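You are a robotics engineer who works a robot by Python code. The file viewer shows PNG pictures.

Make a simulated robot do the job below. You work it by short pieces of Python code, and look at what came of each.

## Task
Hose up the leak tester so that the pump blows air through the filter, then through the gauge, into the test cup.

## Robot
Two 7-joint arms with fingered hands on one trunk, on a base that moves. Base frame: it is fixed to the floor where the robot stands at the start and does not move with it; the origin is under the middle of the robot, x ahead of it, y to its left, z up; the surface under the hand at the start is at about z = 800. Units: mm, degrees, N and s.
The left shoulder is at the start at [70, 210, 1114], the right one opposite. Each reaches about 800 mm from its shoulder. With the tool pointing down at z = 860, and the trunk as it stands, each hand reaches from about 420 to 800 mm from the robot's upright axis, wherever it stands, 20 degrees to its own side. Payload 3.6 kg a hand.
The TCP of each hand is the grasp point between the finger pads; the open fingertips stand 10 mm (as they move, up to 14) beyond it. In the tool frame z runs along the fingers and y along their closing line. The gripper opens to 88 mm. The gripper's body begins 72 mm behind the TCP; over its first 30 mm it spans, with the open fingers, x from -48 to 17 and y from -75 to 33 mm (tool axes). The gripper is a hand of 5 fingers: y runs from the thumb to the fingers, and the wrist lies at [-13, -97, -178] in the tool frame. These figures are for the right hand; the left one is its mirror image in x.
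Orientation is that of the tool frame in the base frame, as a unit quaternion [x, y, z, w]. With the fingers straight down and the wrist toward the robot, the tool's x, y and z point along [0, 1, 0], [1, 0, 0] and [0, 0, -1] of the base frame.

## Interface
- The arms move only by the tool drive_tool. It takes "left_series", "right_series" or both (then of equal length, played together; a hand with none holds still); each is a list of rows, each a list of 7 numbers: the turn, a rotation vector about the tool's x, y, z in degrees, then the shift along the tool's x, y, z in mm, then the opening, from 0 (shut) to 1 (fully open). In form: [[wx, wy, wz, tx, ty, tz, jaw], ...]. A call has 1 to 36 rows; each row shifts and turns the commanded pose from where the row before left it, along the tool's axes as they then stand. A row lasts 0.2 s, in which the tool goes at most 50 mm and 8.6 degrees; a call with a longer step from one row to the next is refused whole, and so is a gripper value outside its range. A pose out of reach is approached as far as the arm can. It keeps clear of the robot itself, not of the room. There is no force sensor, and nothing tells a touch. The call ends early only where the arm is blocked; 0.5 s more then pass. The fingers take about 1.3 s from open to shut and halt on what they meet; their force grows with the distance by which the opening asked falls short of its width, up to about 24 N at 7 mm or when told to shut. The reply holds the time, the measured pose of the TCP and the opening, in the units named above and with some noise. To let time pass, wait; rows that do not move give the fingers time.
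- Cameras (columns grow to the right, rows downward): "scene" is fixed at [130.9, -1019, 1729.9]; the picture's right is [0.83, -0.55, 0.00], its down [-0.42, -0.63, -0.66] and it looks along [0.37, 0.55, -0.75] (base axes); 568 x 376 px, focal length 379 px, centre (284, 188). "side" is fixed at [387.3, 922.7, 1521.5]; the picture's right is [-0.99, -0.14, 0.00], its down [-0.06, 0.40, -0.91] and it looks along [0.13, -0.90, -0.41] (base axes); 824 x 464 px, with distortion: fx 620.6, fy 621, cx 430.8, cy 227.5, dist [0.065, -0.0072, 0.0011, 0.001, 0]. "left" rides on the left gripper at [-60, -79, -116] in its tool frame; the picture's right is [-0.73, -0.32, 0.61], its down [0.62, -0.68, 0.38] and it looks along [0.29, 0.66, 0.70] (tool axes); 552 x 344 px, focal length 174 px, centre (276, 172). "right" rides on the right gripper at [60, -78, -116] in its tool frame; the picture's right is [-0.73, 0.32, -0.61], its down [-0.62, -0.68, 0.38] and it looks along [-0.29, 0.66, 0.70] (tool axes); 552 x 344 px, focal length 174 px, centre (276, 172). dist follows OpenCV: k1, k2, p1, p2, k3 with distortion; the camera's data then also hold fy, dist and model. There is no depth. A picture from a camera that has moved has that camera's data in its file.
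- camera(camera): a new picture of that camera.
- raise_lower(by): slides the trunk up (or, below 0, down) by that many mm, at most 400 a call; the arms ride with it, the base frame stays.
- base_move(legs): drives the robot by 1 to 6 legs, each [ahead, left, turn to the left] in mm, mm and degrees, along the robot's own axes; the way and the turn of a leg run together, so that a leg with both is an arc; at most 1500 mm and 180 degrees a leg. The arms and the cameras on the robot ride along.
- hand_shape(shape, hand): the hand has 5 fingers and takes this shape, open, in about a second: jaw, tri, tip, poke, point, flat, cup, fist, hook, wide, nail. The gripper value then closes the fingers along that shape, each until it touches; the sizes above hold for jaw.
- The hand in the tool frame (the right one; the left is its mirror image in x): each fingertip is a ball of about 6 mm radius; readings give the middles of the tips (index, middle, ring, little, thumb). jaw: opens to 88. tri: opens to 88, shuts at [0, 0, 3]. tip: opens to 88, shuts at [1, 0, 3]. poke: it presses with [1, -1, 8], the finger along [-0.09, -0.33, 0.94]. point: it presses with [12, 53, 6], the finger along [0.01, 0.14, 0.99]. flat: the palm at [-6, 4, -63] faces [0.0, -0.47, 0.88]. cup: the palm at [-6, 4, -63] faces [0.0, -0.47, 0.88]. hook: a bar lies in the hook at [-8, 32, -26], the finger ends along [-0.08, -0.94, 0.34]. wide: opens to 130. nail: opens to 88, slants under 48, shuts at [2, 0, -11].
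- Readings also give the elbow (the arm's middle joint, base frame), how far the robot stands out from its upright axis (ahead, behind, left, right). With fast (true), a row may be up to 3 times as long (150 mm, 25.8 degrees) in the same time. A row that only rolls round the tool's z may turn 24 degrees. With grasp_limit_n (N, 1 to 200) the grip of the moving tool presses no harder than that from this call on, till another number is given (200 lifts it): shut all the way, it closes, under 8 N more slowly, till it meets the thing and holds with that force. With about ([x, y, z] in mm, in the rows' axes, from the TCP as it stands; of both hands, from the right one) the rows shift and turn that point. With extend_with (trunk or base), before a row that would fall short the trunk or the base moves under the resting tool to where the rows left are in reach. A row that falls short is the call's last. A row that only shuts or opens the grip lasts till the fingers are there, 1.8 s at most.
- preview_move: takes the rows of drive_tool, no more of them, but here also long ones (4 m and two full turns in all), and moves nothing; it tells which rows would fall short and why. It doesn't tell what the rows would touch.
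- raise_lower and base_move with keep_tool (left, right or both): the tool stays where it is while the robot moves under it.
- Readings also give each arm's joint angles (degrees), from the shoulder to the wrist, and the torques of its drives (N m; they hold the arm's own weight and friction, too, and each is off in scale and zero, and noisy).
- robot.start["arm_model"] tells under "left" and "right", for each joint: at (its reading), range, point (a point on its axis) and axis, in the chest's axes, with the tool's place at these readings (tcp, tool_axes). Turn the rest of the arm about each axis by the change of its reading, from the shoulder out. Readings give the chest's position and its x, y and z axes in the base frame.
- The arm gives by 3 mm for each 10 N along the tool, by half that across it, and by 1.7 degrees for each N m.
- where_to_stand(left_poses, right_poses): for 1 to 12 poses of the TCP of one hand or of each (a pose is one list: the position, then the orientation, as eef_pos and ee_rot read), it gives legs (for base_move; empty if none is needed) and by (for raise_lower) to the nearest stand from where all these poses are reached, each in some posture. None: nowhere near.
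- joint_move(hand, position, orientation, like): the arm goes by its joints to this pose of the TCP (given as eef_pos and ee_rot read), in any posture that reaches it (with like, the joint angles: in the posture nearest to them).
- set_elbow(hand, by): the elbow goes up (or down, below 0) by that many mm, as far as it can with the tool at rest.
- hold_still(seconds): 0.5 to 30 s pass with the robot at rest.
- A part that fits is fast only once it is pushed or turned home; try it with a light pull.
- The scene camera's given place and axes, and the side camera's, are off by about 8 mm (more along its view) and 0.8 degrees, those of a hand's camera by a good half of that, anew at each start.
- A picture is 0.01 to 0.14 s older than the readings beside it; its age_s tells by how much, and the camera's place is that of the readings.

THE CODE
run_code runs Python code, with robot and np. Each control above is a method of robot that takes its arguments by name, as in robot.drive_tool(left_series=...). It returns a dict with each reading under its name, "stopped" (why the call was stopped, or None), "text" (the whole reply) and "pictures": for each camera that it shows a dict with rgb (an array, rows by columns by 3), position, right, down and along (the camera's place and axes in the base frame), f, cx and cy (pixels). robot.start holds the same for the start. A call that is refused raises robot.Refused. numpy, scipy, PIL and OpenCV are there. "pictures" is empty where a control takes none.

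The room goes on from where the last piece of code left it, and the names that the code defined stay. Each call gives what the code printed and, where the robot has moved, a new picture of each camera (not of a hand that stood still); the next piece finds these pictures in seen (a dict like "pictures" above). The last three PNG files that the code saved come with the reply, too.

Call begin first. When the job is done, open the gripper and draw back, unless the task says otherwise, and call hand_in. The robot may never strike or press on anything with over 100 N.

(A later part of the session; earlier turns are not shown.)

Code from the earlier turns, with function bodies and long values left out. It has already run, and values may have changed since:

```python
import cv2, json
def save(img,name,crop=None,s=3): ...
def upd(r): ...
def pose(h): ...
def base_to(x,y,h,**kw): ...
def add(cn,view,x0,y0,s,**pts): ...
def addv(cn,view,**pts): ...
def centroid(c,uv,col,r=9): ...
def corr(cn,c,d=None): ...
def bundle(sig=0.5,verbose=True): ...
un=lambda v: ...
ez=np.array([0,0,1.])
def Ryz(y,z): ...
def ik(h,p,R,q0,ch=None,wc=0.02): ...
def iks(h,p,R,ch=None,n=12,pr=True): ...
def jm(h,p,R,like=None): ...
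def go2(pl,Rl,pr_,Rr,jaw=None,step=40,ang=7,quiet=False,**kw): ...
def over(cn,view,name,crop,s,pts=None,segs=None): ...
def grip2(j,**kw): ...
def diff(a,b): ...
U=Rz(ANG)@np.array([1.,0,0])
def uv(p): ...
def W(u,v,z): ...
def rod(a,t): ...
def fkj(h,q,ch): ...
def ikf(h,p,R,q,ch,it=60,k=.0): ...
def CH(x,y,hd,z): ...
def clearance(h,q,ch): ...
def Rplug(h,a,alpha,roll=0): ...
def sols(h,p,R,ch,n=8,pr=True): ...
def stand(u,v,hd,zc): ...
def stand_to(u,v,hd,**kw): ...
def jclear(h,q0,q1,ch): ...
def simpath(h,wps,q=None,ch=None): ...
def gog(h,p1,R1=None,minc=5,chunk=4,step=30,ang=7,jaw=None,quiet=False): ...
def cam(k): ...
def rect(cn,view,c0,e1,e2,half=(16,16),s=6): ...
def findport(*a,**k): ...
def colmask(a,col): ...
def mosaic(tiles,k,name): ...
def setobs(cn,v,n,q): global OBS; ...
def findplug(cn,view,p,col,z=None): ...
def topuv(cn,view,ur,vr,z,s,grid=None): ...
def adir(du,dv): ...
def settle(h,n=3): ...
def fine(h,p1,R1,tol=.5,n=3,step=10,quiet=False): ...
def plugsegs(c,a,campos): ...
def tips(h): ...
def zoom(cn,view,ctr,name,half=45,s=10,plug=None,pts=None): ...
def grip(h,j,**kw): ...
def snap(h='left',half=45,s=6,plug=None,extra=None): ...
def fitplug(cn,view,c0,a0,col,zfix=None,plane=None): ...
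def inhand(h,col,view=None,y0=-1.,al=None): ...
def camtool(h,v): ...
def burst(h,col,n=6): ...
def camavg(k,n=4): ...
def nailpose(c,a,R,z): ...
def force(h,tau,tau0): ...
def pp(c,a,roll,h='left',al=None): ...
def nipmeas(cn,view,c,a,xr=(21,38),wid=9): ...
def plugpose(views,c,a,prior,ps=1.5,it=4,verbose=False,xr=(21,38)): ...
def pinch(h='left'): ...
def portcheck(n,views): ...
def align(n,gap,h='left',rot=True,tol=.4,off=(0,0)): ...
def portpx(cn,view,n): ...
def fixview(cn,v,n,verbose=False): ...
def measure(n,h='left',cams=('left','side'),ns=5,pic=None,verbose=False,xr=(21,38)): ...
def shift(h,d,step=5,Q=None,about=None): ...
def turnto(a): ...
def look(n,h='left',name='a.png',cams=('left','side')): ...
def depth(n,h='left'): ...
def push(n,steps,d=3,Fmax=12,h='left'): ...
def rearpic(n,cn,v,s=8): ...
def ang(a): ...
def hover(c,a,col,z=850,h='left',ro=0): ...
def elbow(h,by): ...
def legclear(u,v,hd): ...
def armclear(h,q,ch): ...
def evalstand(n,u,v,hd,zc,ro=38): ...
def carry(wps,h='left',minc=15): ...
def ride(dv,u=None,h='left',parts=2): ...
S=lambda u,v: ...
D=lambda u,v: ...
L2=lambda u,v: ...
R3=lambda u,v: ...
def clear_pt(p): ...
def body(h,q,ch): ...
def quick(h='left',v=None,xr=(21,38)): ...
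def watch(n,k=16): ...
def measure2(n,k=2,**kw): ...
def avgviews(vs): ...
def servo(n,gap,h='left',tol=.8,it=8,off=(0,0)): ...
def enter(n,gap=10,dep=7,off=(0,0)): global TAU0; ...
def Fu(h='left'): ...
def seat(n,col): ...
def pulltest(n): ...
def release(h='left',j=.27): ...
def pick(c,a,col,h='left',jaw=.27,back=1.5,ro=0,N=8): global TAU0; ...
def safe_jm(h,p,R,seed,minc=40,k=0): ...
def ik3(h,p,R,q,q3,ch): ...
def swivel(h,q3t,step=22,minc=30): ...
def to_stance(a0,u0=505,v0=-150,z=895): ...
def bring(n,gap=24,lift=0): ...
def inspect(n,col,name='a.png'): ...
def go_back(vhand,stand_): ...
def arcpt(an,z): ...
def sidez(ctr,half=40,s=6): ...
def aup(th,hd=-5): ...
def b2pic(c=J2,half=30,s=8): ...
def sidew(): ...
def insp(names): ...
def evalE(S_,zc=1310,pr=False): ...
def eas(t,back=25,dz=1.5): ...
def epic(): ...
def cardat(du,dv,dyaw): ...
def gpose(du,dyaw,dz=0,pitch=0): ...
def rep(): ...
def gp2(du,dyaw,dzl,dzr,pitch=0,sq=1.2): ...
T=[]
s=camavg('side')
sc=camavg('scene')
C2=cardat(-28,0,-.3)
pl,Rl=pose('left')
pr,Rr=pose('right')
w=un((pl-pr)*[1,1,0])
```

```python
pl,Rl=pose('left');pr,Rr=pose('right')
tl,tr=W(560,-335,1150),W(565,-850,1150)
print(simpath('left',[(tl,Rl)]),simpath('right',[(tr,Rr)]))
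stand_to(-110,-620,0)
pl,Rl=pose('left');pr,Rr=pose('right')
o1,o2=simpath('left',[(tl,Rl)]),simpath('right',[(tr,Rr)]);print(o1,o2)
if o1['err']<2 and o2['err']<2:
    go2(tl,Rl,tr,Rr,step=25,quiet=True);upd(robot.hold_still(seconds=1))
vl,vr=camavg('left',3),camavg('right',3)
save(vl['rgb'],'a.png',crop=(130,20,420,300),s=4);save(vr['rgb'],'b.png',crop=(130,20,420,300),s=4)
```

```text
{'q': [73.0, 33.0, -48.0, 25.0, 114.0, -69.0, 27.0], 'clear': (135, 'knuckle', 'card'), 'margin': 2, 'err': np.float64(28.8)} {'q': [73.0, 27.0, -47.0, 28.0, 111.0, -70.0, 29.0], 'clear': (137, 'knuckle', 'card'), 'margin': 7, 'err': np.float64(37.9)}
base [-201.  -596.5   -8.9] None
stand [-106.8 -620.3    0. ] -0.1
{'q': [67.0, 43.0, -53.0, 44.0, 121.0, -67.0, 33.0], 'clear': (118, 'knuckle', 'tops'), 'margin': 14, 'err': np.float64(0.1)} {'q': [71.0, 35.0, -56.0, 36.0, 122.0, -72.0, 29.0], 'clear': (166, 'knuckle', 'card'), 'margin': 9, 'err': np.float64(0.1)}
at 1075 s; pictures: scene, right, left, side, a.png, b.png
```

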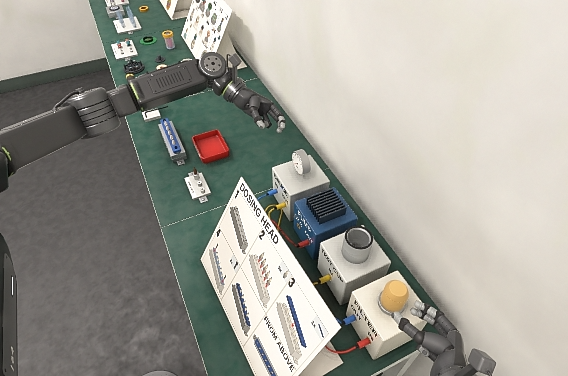

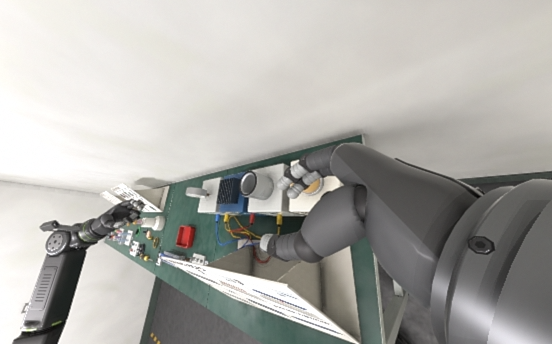

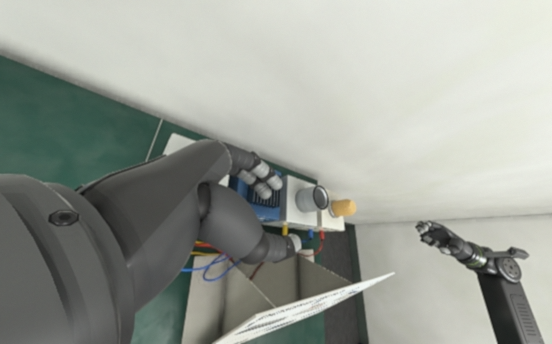

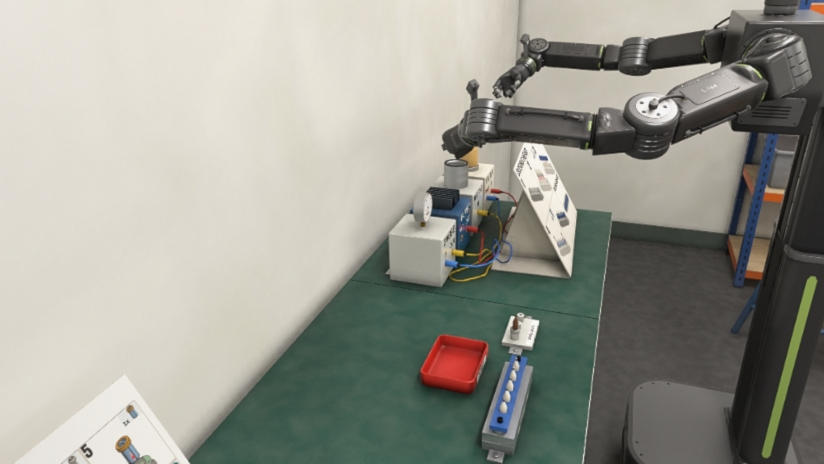

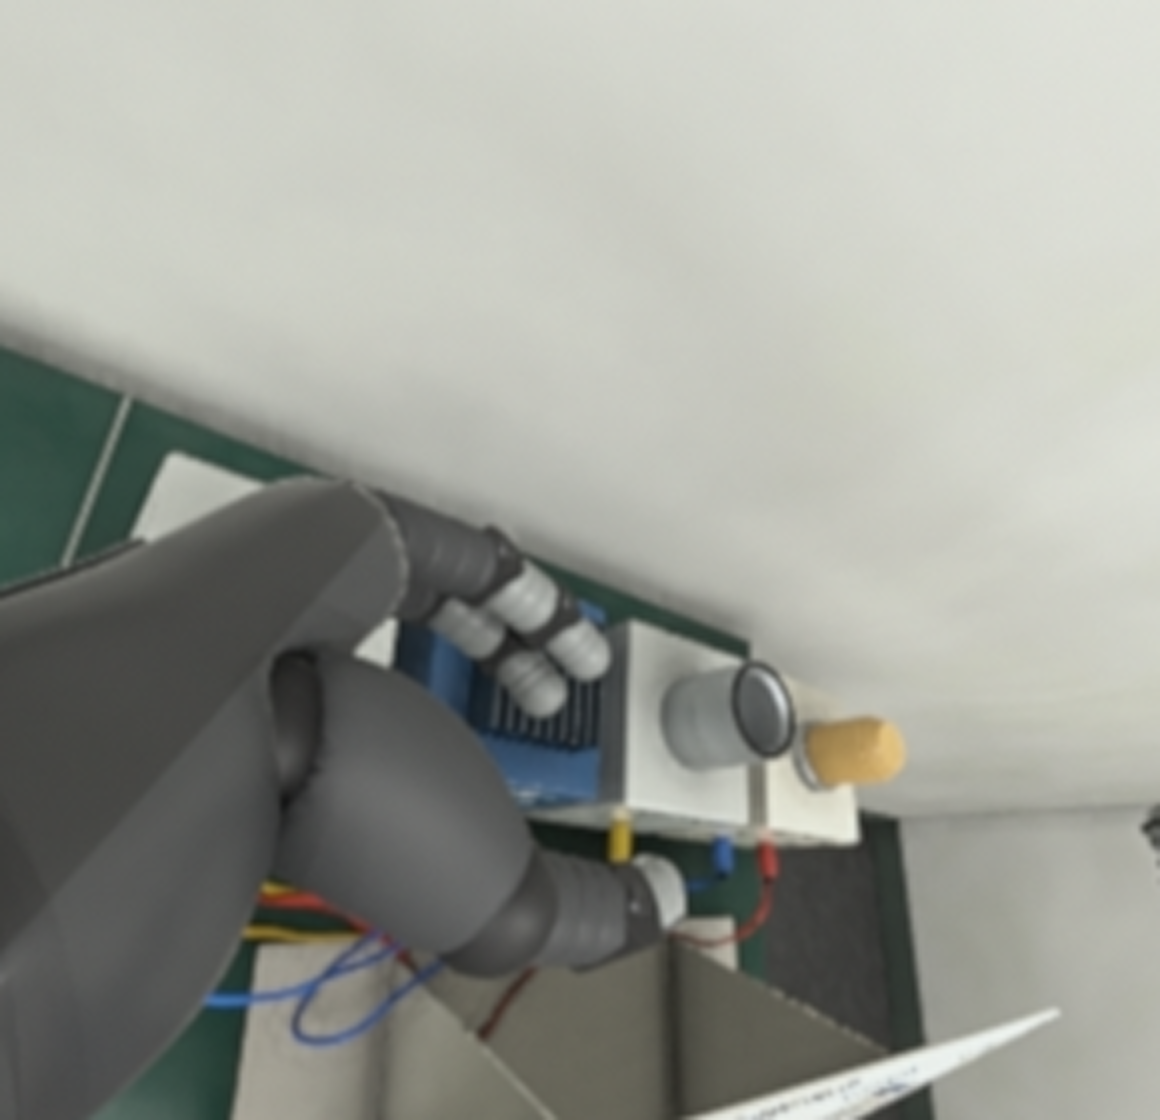

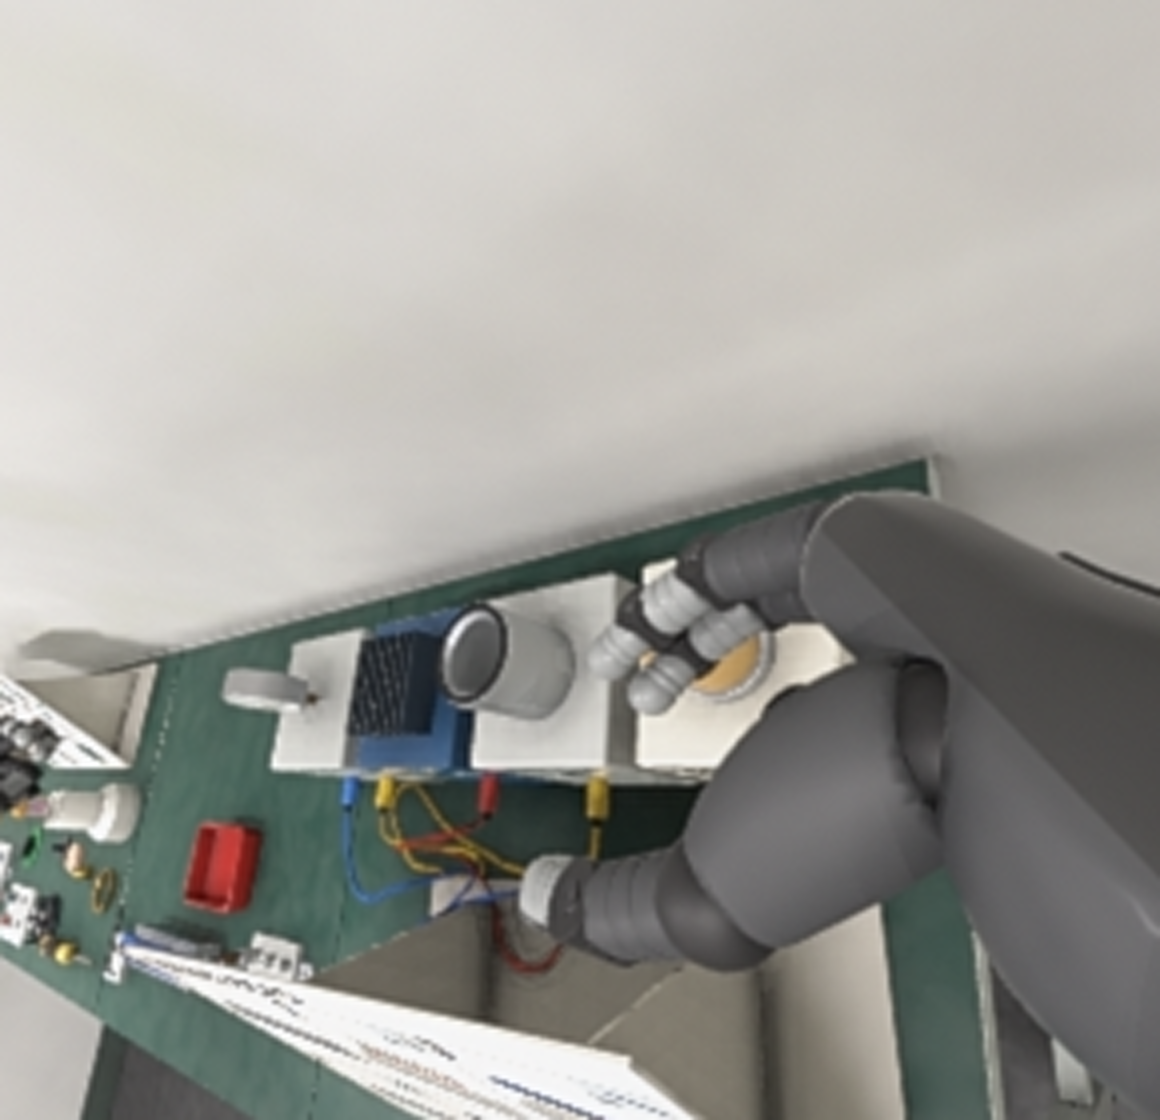

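```python
pl,Rl=pose('left');pr,Rr=pose('right')
go2(W(380,-330,1200),Rl,W(385,-860,1200),Rr,step=25,quiet=True)
grip2(1.0)
stand_to(-330,-620,0);print(uv(pose('left')[0]),uv(pose('right')[0]))
upd(robot.hold_still(seconds=3))
s=camavg('side',6);sc=camavg('scene',6)
T=[]
for cn,v in(('side',s),('scene',sc)):
    for n_ in('pOUT','fIN','fOUT','gIN','gOUT','cup'):
        im=rearpic(n_,cn,v,6);cv2.putText(im,n_+' '+cn,(8,50),0,.7,(255,255,255),2);T.append(im)
mosaic(T,3,'a.png')
S0=robot.start['pictures']
save(np.hstack([S0['side']['rgb'][100:464,250:650],s['rgb'][100:464,250:650]]),'b.png',s=2)
save(np.hstack([S0['scene']['rgb'][:,80:470],sc['rgb'][:,80:470]]),'c.png',s=2)
```

```text
base [-420.9 -565.    -9.2] None
stand [-329. -623.    0.] -0.3
[ 157.6 -329.9 1199.2] [ 159.  -862.6 1199.4]
at 1089 s; pictures: scene, right, left, side, a.png, b.png, c.png
```

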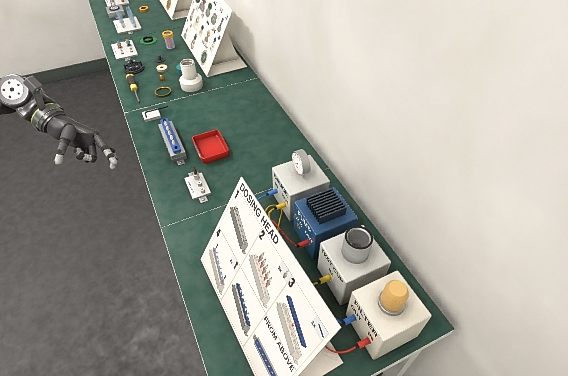

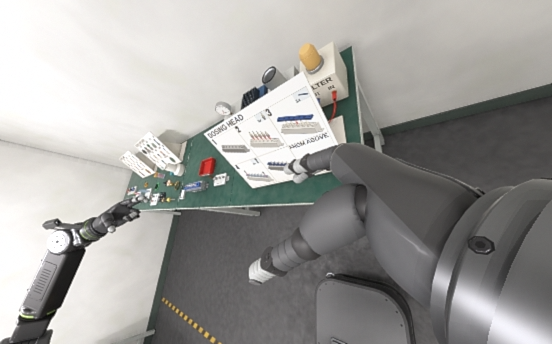

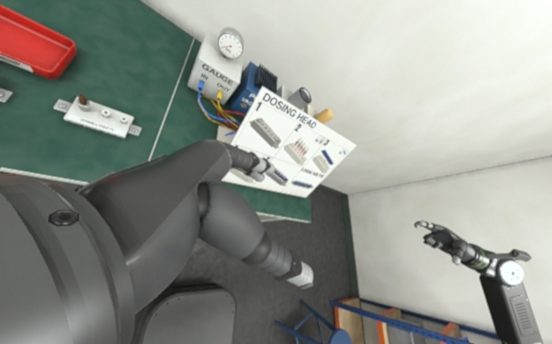

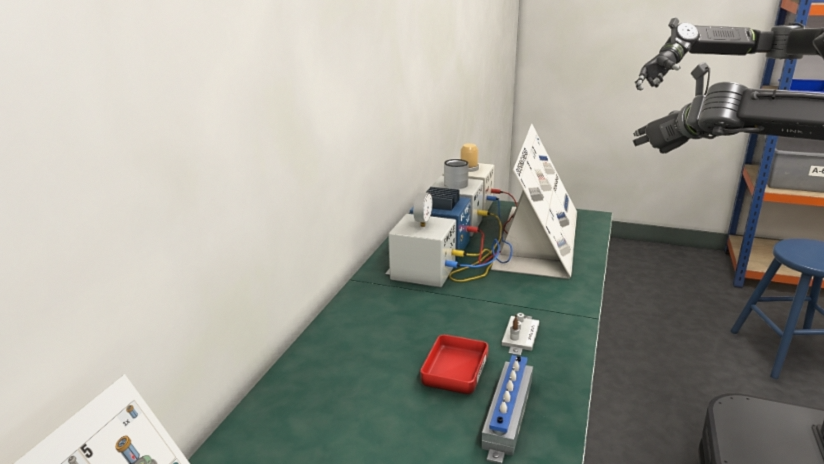

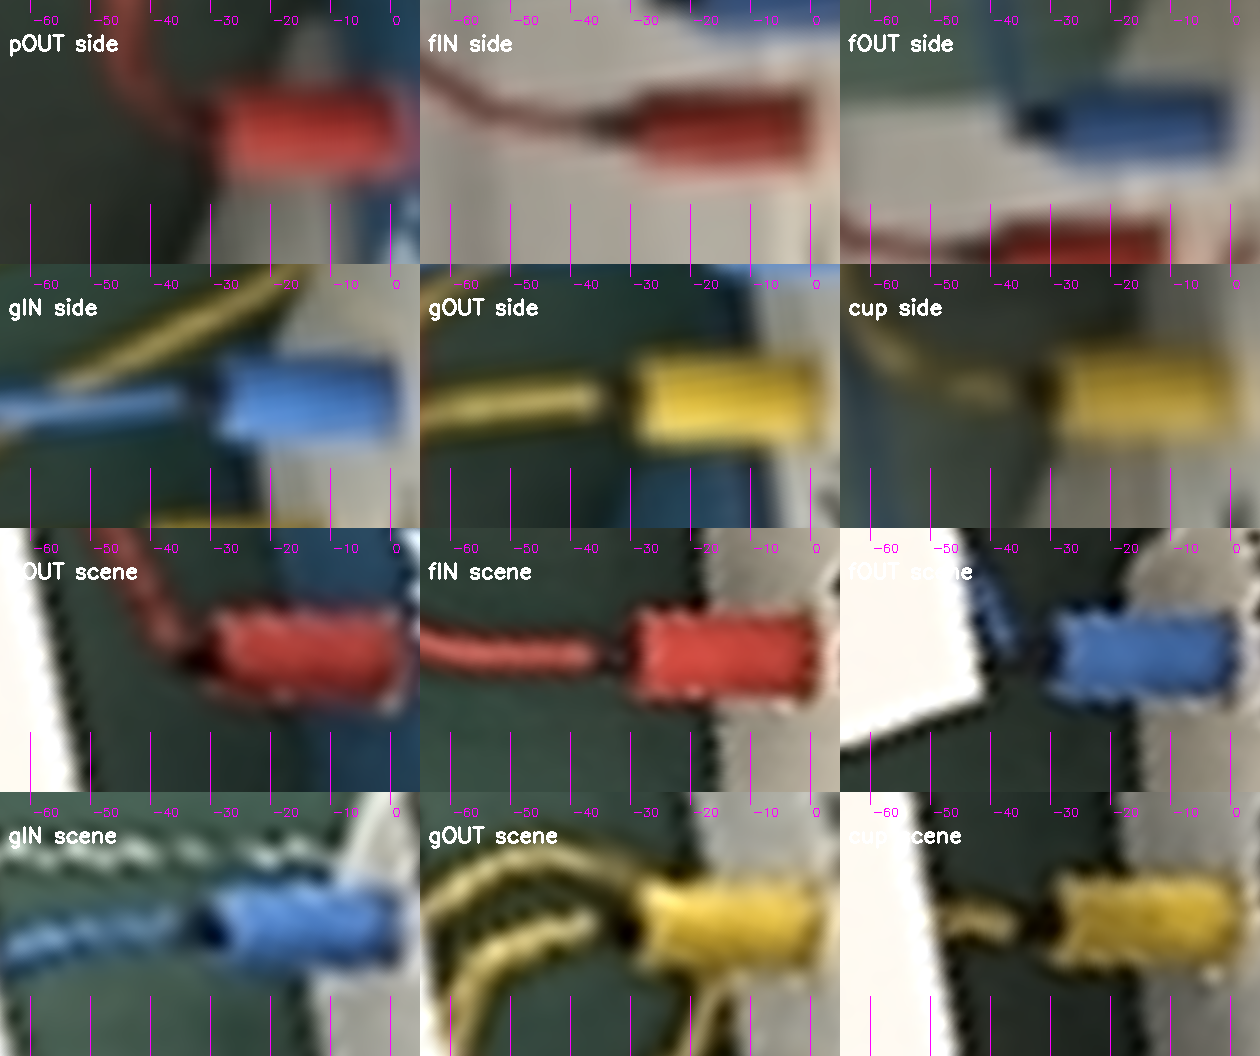

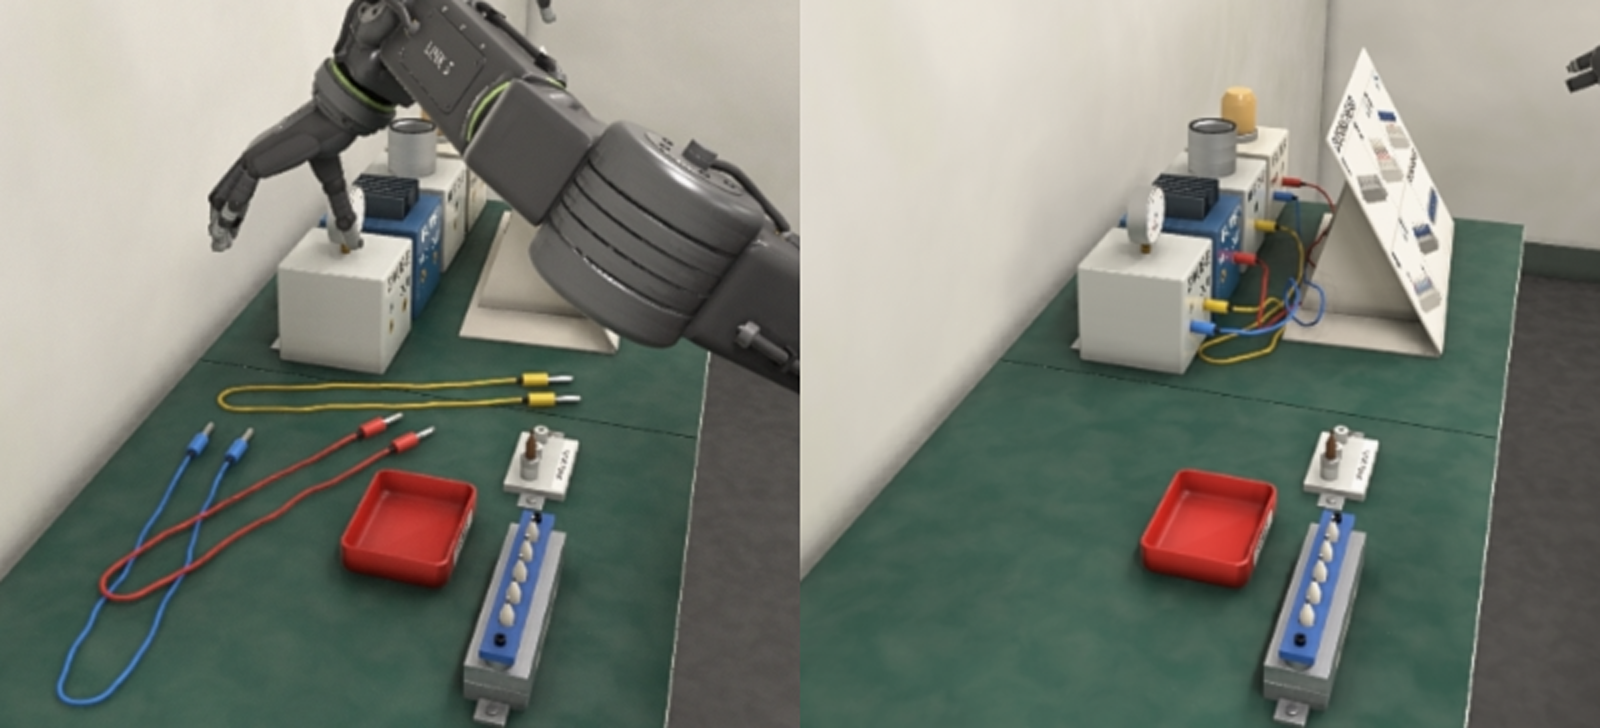

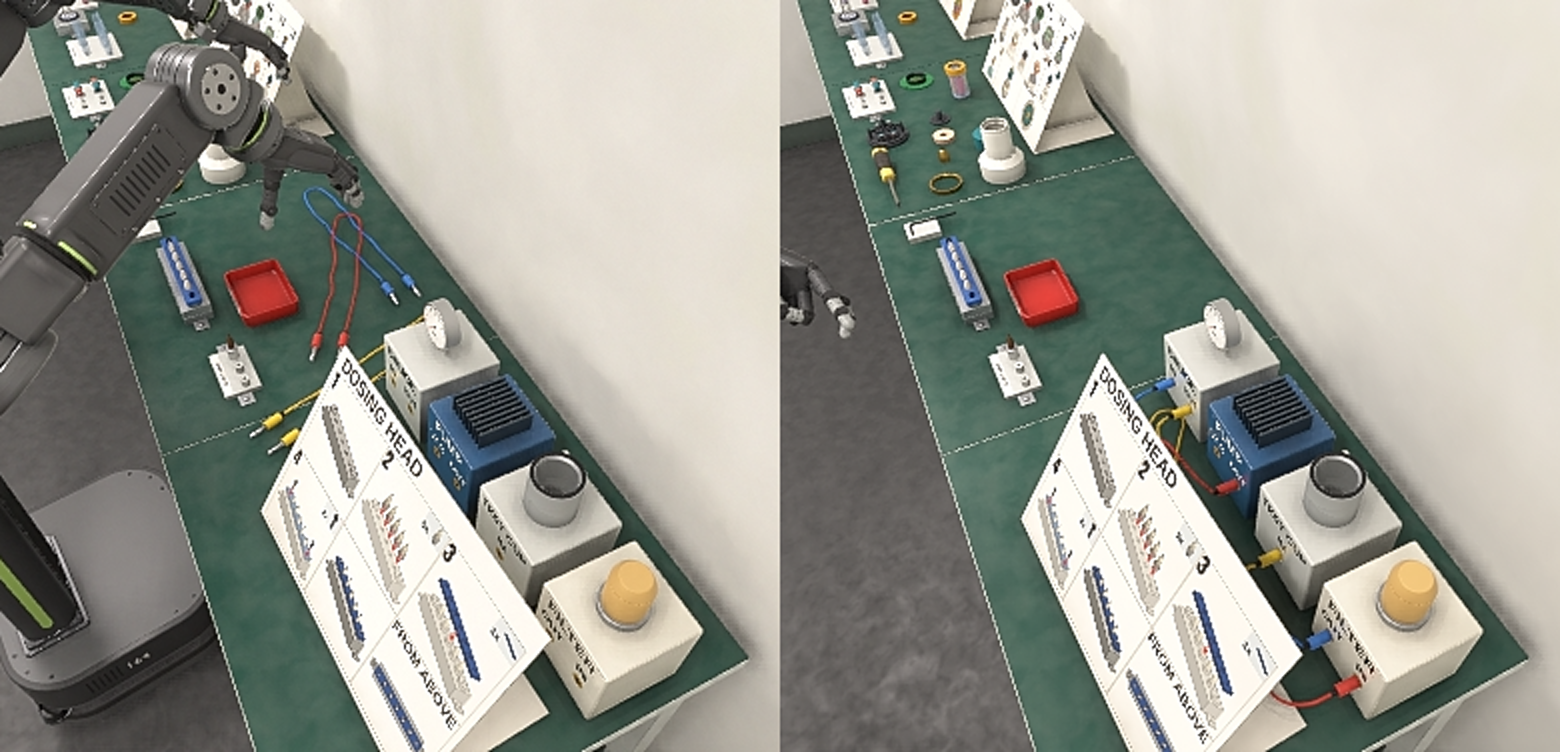

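Request:
hand_in()

```text
Handed in.
```

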